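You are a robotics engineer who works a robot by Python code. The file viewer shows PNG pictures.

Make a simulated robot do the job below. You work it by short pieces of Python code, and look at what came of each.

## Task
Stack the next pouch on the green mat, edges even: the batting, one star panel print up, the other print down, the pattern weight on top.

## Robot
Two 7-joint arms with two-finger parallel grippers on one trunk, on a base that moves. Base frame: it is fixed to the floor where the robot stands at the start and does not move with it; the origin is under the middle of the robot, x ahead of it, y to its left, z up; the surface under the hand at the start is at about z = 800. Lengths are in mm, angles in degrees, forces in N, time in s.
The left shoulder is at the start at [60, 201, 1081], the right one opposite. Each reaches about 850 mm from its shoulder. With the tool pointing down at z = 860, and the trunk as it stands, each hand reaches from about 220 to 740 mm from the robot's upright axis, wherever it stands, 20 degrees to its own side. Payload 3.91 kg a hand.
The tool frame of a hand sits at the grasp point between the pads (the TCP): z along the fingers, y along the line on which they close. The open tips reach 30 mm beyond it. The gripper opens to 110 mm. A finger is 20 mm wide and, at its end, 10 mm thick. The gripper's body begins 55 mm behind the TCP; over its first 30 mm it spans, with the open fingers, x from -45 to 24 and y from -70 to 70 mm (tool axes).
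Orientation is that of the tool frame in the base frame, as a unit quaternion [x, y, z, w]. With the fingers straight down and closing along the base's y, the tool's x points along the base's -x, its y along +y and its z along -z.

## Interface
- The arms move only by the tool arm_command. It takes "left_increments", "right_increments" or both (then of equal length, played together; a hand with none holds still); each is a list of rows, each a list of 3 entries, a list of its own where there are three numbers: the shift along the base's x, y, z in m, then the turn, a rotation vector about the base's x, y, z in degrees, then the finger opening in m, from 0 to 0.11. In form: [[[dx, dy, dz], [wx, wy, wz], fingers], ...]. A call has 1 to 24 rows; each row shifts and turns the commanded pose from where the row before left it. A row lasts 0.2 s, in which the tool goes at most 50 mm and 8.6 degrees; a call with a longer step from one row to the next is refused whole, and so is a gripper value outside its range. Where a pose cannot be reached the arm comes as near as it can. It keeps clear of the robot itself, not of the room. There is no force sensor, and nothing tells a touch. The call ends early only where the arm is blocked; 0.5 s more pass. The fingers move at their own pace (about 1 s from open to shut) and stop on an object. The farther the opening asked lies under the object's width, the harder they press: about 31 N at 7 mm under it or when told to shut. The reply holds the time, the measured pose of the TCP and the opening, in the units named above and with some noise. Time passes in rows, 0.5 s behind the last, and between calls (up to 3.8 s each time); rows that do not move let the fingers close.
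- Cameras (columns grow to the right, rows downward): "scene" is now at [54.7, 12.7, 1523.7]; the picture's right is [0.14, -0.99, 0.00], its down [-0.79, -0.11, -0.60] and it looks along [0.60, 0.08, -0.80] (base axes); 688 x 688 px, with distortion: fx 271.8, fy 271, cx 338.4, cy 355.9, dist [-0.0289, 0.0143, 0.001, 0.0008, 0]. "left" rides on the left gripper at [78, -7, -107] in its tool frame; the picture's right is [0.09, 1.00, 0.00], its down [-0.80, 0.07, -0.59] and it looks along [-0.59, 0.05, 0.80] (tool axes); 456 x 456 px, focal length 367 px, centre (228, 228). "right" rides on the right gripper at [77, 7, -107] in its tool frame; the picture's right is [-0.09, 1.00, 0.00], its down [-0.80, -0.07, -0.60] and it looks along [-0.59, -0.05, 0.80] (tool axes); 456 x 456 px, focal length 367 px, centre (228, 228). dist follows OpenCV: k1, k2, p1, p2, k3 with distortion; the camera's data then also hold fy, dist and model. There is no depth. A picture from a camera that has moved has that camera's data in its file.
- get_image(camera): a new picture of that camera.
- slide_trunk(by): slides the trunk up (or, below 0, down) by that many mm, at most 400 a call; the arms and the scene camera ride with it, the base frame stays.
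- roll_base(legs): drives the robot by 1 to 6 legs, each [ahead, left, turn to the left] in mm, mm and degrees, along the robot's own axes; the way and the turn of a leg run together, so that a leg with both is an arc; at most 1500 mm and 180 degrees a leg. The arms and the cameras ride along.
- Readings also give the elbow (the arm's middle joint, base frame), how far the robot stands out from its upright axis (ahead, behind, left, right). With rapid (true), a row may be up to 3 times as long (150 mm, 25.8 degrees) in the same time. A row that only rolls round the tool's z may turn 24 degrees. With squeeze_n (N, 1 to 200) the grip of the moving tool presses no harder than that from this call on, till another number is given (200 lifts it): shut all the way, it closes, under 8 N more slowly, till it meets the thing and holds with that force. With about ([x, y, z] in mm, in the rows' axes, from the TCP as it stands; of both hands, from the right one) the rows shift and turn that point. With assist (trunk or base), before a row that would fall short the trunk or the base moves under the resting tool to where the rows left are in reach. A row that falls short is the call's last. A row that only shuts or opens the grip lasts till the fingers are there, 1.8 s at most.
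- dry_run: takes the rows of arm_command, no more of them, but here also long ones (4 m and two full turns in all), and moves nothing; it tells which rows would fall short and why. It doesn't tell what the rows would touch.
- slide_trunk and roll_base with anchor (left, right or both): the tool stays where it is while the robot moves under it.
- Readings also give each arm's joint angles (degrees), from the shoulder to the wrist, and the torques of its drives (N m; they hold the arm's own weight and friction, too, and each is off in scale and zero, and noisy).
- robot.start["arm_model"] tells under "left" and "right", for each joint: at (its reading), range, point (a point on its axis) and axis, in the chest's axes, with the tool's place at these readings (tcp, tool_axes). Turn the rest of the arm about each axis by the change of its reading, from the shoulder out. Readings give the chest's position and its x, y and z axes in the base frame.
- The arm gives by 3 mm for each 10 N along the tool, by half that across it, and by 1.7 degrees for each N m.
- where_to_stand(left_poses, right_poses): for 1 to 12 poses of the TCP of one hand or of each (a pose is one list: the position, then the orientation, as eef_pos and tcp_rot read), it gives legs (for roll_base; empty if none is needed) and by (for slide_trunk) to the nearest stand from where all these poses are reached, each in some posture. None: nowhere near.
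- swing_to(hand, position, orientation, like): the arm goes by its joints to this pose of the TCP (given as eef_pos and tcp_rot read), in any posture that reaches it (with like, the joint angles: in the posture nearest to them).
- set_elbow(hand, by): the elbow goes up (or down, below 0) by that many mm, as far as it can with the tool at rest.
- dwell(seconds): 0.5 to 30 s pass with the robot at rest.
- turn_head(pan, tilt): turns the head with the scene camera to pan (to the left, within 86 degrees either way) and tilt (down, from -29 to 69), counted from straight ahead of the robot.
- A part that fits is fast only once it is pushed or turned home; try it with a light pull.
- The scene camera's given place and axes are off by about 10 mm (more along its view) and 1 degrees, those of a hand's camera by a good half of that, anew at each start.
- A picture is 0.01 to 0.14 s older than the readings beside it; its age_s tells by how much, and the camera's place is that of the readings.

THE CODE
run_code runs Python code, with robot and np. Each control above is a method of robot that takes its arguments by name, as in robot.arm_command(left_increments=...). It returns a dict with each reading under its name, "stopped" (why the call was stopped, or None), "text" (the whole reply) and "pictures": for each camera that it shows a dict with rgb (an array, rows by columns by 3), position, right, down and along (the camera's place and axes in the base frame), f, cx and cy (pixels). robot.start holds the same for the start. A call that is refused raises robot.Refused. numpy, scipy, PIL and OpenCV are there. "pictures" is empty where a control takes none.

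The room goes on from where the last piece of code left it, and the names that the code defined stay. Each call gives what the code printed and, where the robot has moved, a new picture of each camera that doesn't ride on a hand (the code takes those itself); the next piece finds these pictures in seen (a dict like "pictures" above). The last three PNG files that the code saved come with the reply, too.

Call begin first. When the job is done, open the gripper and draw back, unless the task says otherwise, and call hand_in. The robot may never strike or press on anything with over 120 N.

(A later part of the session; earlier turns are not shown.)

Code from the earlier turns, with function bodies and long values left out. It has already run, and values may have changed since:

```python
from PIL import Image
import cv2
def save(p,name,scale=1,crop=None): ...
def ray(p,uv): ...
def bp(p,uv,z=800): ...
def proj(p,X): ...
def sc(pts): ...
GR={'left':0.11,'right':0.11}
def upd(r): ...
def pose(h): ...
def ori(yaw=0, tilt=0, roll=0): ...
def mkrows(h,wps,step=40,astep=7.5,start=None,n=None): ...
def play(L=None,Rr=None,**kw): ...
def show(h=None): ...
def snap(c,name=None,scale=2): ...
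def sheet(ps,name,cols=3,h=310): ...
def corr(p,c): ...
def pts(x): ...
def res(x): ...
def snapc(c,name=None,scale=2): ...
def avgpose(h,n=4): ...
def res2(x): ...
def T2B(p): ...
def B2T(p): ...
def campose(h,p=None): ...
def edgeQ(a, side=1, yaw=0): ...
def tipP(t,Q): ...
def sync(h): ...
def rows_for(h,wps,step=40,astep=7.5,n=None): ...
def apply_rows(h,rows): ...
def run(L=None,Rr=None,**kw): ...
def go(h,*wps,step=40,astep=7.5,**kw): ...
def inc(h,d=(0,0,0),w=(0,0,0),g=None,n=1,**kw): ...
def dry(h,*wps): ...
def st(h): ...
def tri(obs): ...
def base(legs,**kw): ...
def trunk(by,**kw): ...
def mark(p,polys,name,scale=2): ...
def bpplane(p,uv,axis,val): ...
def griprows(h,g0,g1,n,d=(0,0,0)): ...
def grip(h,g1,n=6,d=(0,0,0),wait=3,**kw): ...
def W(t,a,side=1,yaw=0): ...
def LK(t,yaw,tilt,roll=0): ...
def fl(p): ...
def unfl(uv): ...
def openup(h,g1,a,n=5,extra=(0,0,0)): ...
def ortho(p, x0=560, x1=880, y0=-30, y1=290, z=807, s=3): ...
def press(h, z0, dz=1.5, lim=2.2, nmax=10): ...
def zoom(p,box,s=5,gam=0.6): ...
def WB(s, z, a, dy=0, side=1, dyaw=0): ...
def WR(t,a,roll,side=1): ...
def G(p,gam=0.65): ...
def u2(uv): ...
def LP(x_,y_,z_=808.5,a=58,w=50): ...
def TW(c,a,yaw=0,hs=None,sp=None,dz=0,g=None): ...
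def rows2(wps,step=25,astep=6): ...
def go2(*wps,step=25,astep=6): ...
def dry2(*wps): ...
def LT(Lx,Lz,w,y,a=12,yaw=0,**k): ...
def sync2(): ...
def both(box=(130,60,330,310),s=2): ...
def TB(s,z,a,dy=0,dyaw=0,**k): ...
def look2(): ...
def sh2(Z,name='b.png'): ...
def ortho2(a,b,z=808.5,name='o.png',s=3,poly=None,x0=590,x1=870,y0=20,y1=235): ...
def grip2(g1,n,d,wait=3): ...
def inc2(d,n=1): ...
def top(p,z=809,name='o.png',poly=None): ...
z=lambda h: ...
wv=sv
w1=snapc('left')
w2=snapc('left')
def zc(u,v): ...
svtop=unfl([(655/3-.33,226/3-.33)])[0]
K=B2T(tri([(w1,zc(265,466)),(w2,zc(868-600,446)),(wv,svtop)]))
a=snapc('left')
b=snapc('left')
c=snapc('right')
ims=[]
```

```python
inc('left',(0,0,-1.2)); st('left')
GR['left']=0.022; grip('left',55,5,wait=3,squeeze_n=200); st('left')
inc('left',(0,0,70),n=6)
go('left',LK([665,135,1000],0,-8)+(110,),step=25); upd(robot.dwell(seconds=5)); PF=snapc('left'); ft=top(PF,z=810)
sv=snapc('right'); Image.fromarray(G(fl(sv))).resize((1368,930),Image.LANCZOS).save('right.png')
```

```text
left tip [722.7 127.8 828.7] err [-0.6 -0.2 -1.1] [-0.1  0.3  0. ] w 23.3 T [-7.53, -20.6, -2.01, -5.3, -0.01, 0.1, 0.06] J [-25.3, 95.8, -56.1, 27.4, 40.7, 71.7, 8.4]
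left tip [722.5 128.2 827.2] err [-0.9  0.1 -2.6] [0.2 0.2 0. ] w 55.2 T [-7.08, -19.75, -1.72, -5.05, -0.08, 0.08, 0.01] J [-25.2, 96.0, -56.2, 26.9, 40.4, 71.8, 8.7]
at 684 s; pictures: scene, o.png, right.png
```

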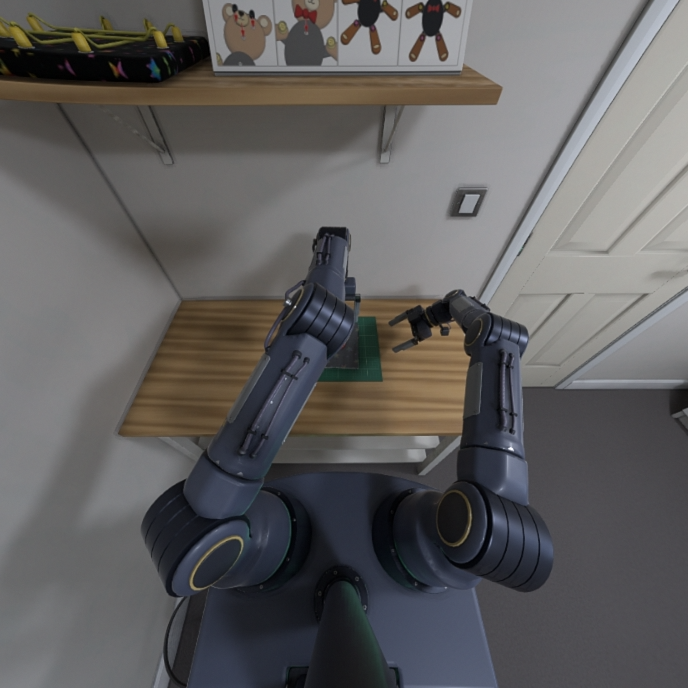

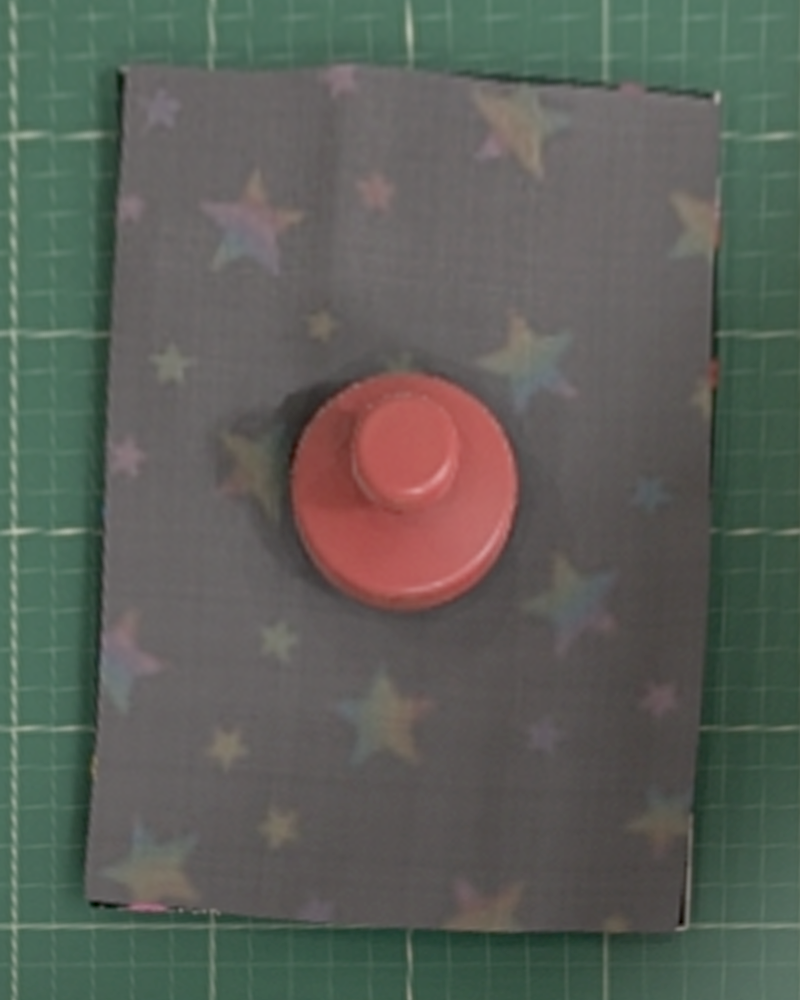

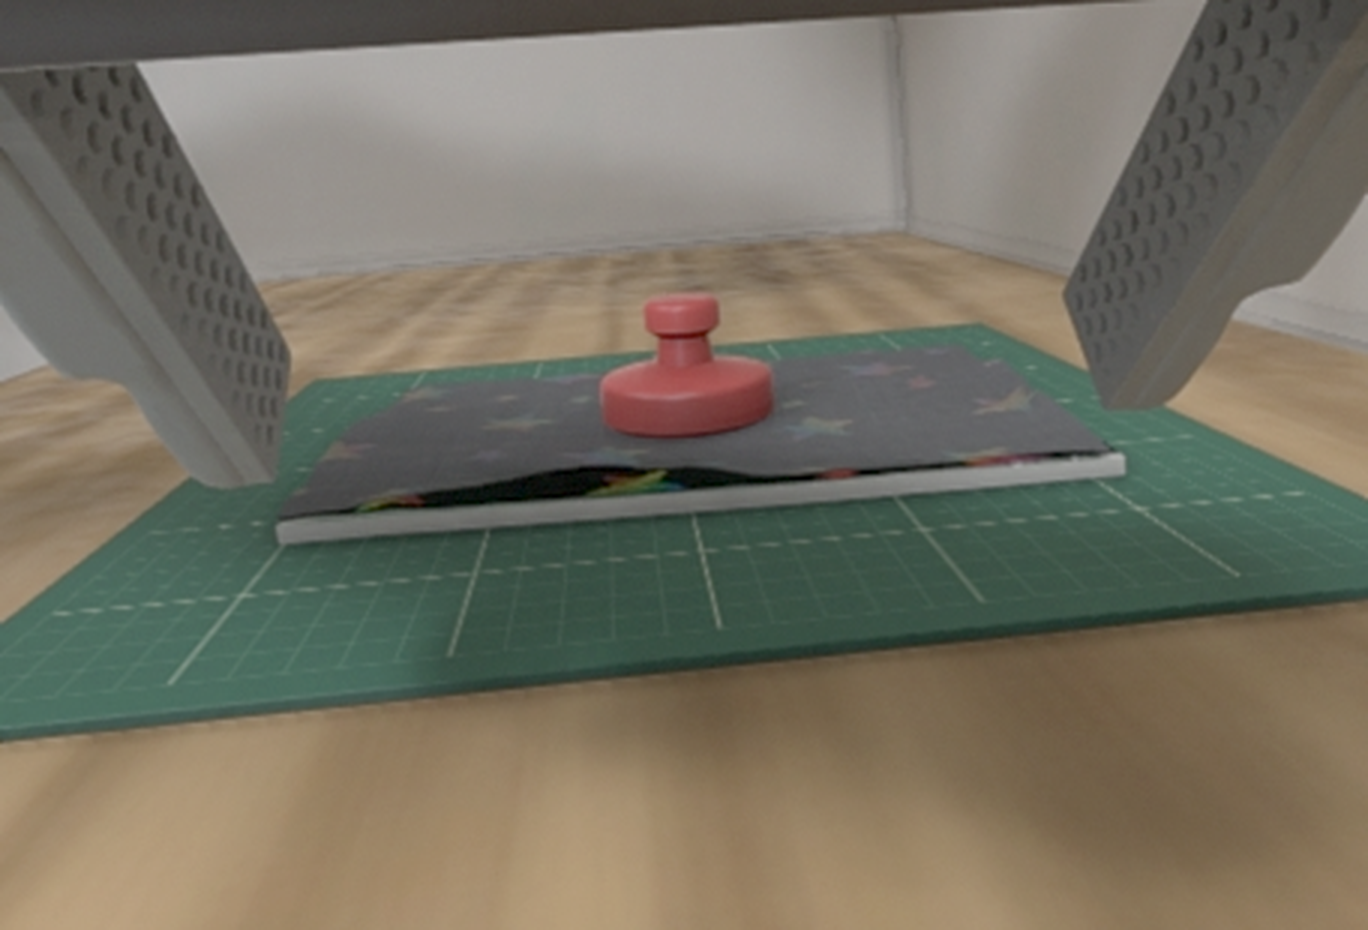

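```python
go('right',LK([680,-130,950],80,30),LK([520,-200,1000],20,0))
go('left',LK([660,330,970],-60,15),LK([715,320,900],-90,40),LK([715,320,855],-90,48)); a=snapc('left')
go('left',LK([680,340,940],-80,30),LK([540,250,940],-20,20),LK([545,135,860],0,42)); b=snapc('left')
go('left',LK([520,200,950],0,15),LK([500,420,1020],0,0))
upd(robot.dwell(seconds=15))
sheet([cv2.resize(G(fl(x_)),None,fx=2.4,fy=2.4,interpolation=cv2.INTER_CUBIC)[120:640] for x_ in (a,b)],'left.png',1,900)
S=snap('scene'); Image.fromarray(zoom(S,(270,295,410,400),6,0.8)).save('s.png'); st('left'); st('right')
```

```text
left tip [ 499.6  419.8 1020.4] err [-0.4 -0.2  0.4] [ 0. -0.  0.] w 110.0 T [-3.48, -11.7, 3.89, -4.73, -0.01, 0.02, -0.02] J [34.1, 23.8, 32.8, 103.8, 141.8, -60.7, -162.9]
right tip [ 522.6 -201.1 1000.8] err [ 2.5 -1.2  0.8] [ 0.3 -0.3 -0.2] w 109.5 T [-3.93, -9.19, -1.65, -6.02, -0.05, 0.07, 0.03] J [-27.8, 37.0, -56.1, 98.6, 14.7, 51.7, -48.5]
at 715 s; pictures: scene, left.png, s.png
```

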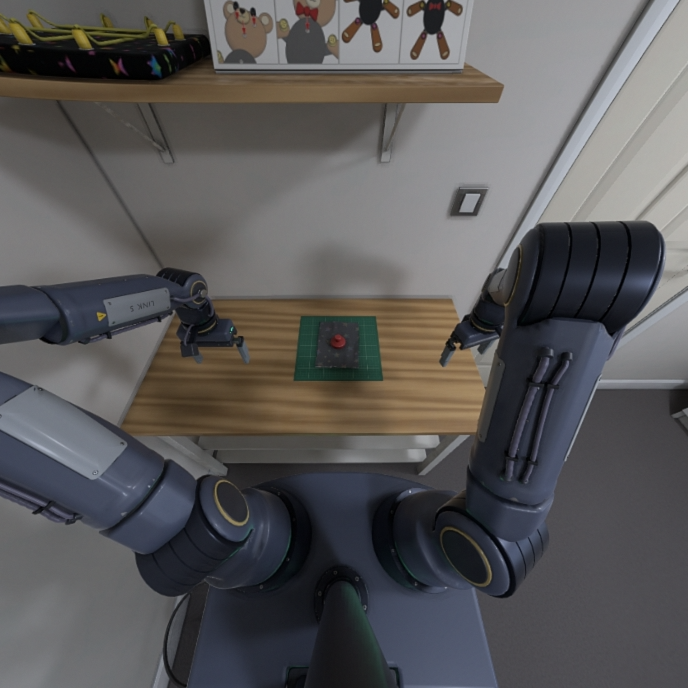

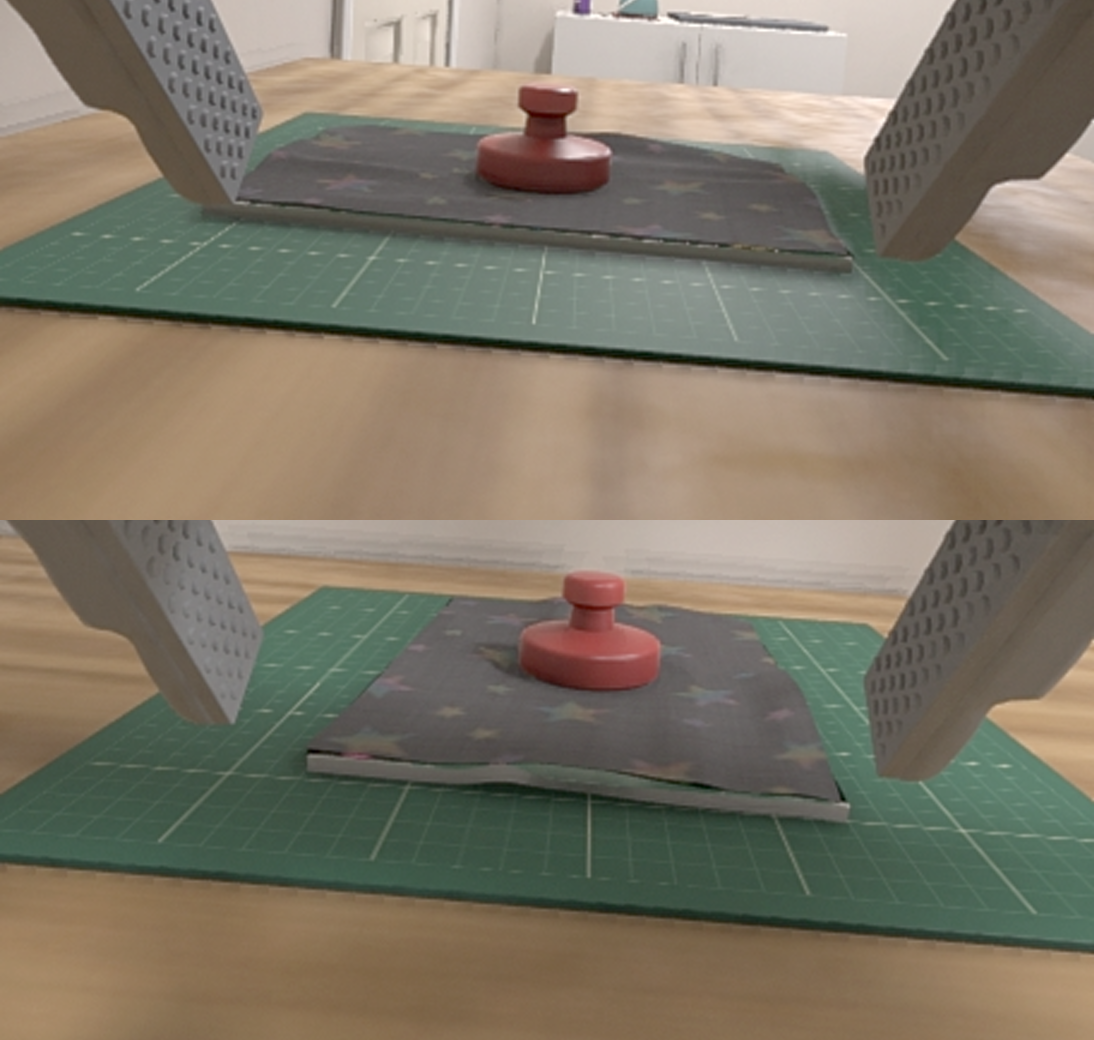

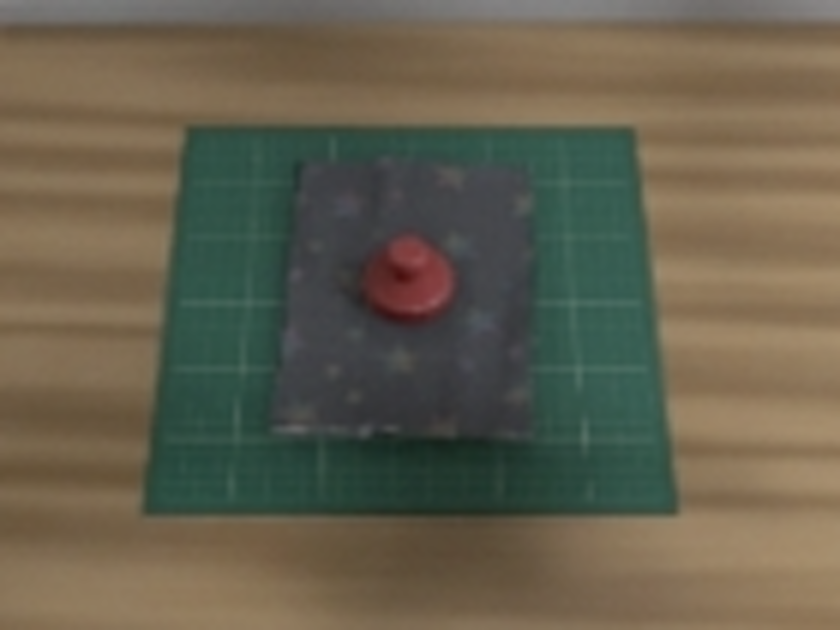

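Request:
hand_in()

```text
Handed in.
```

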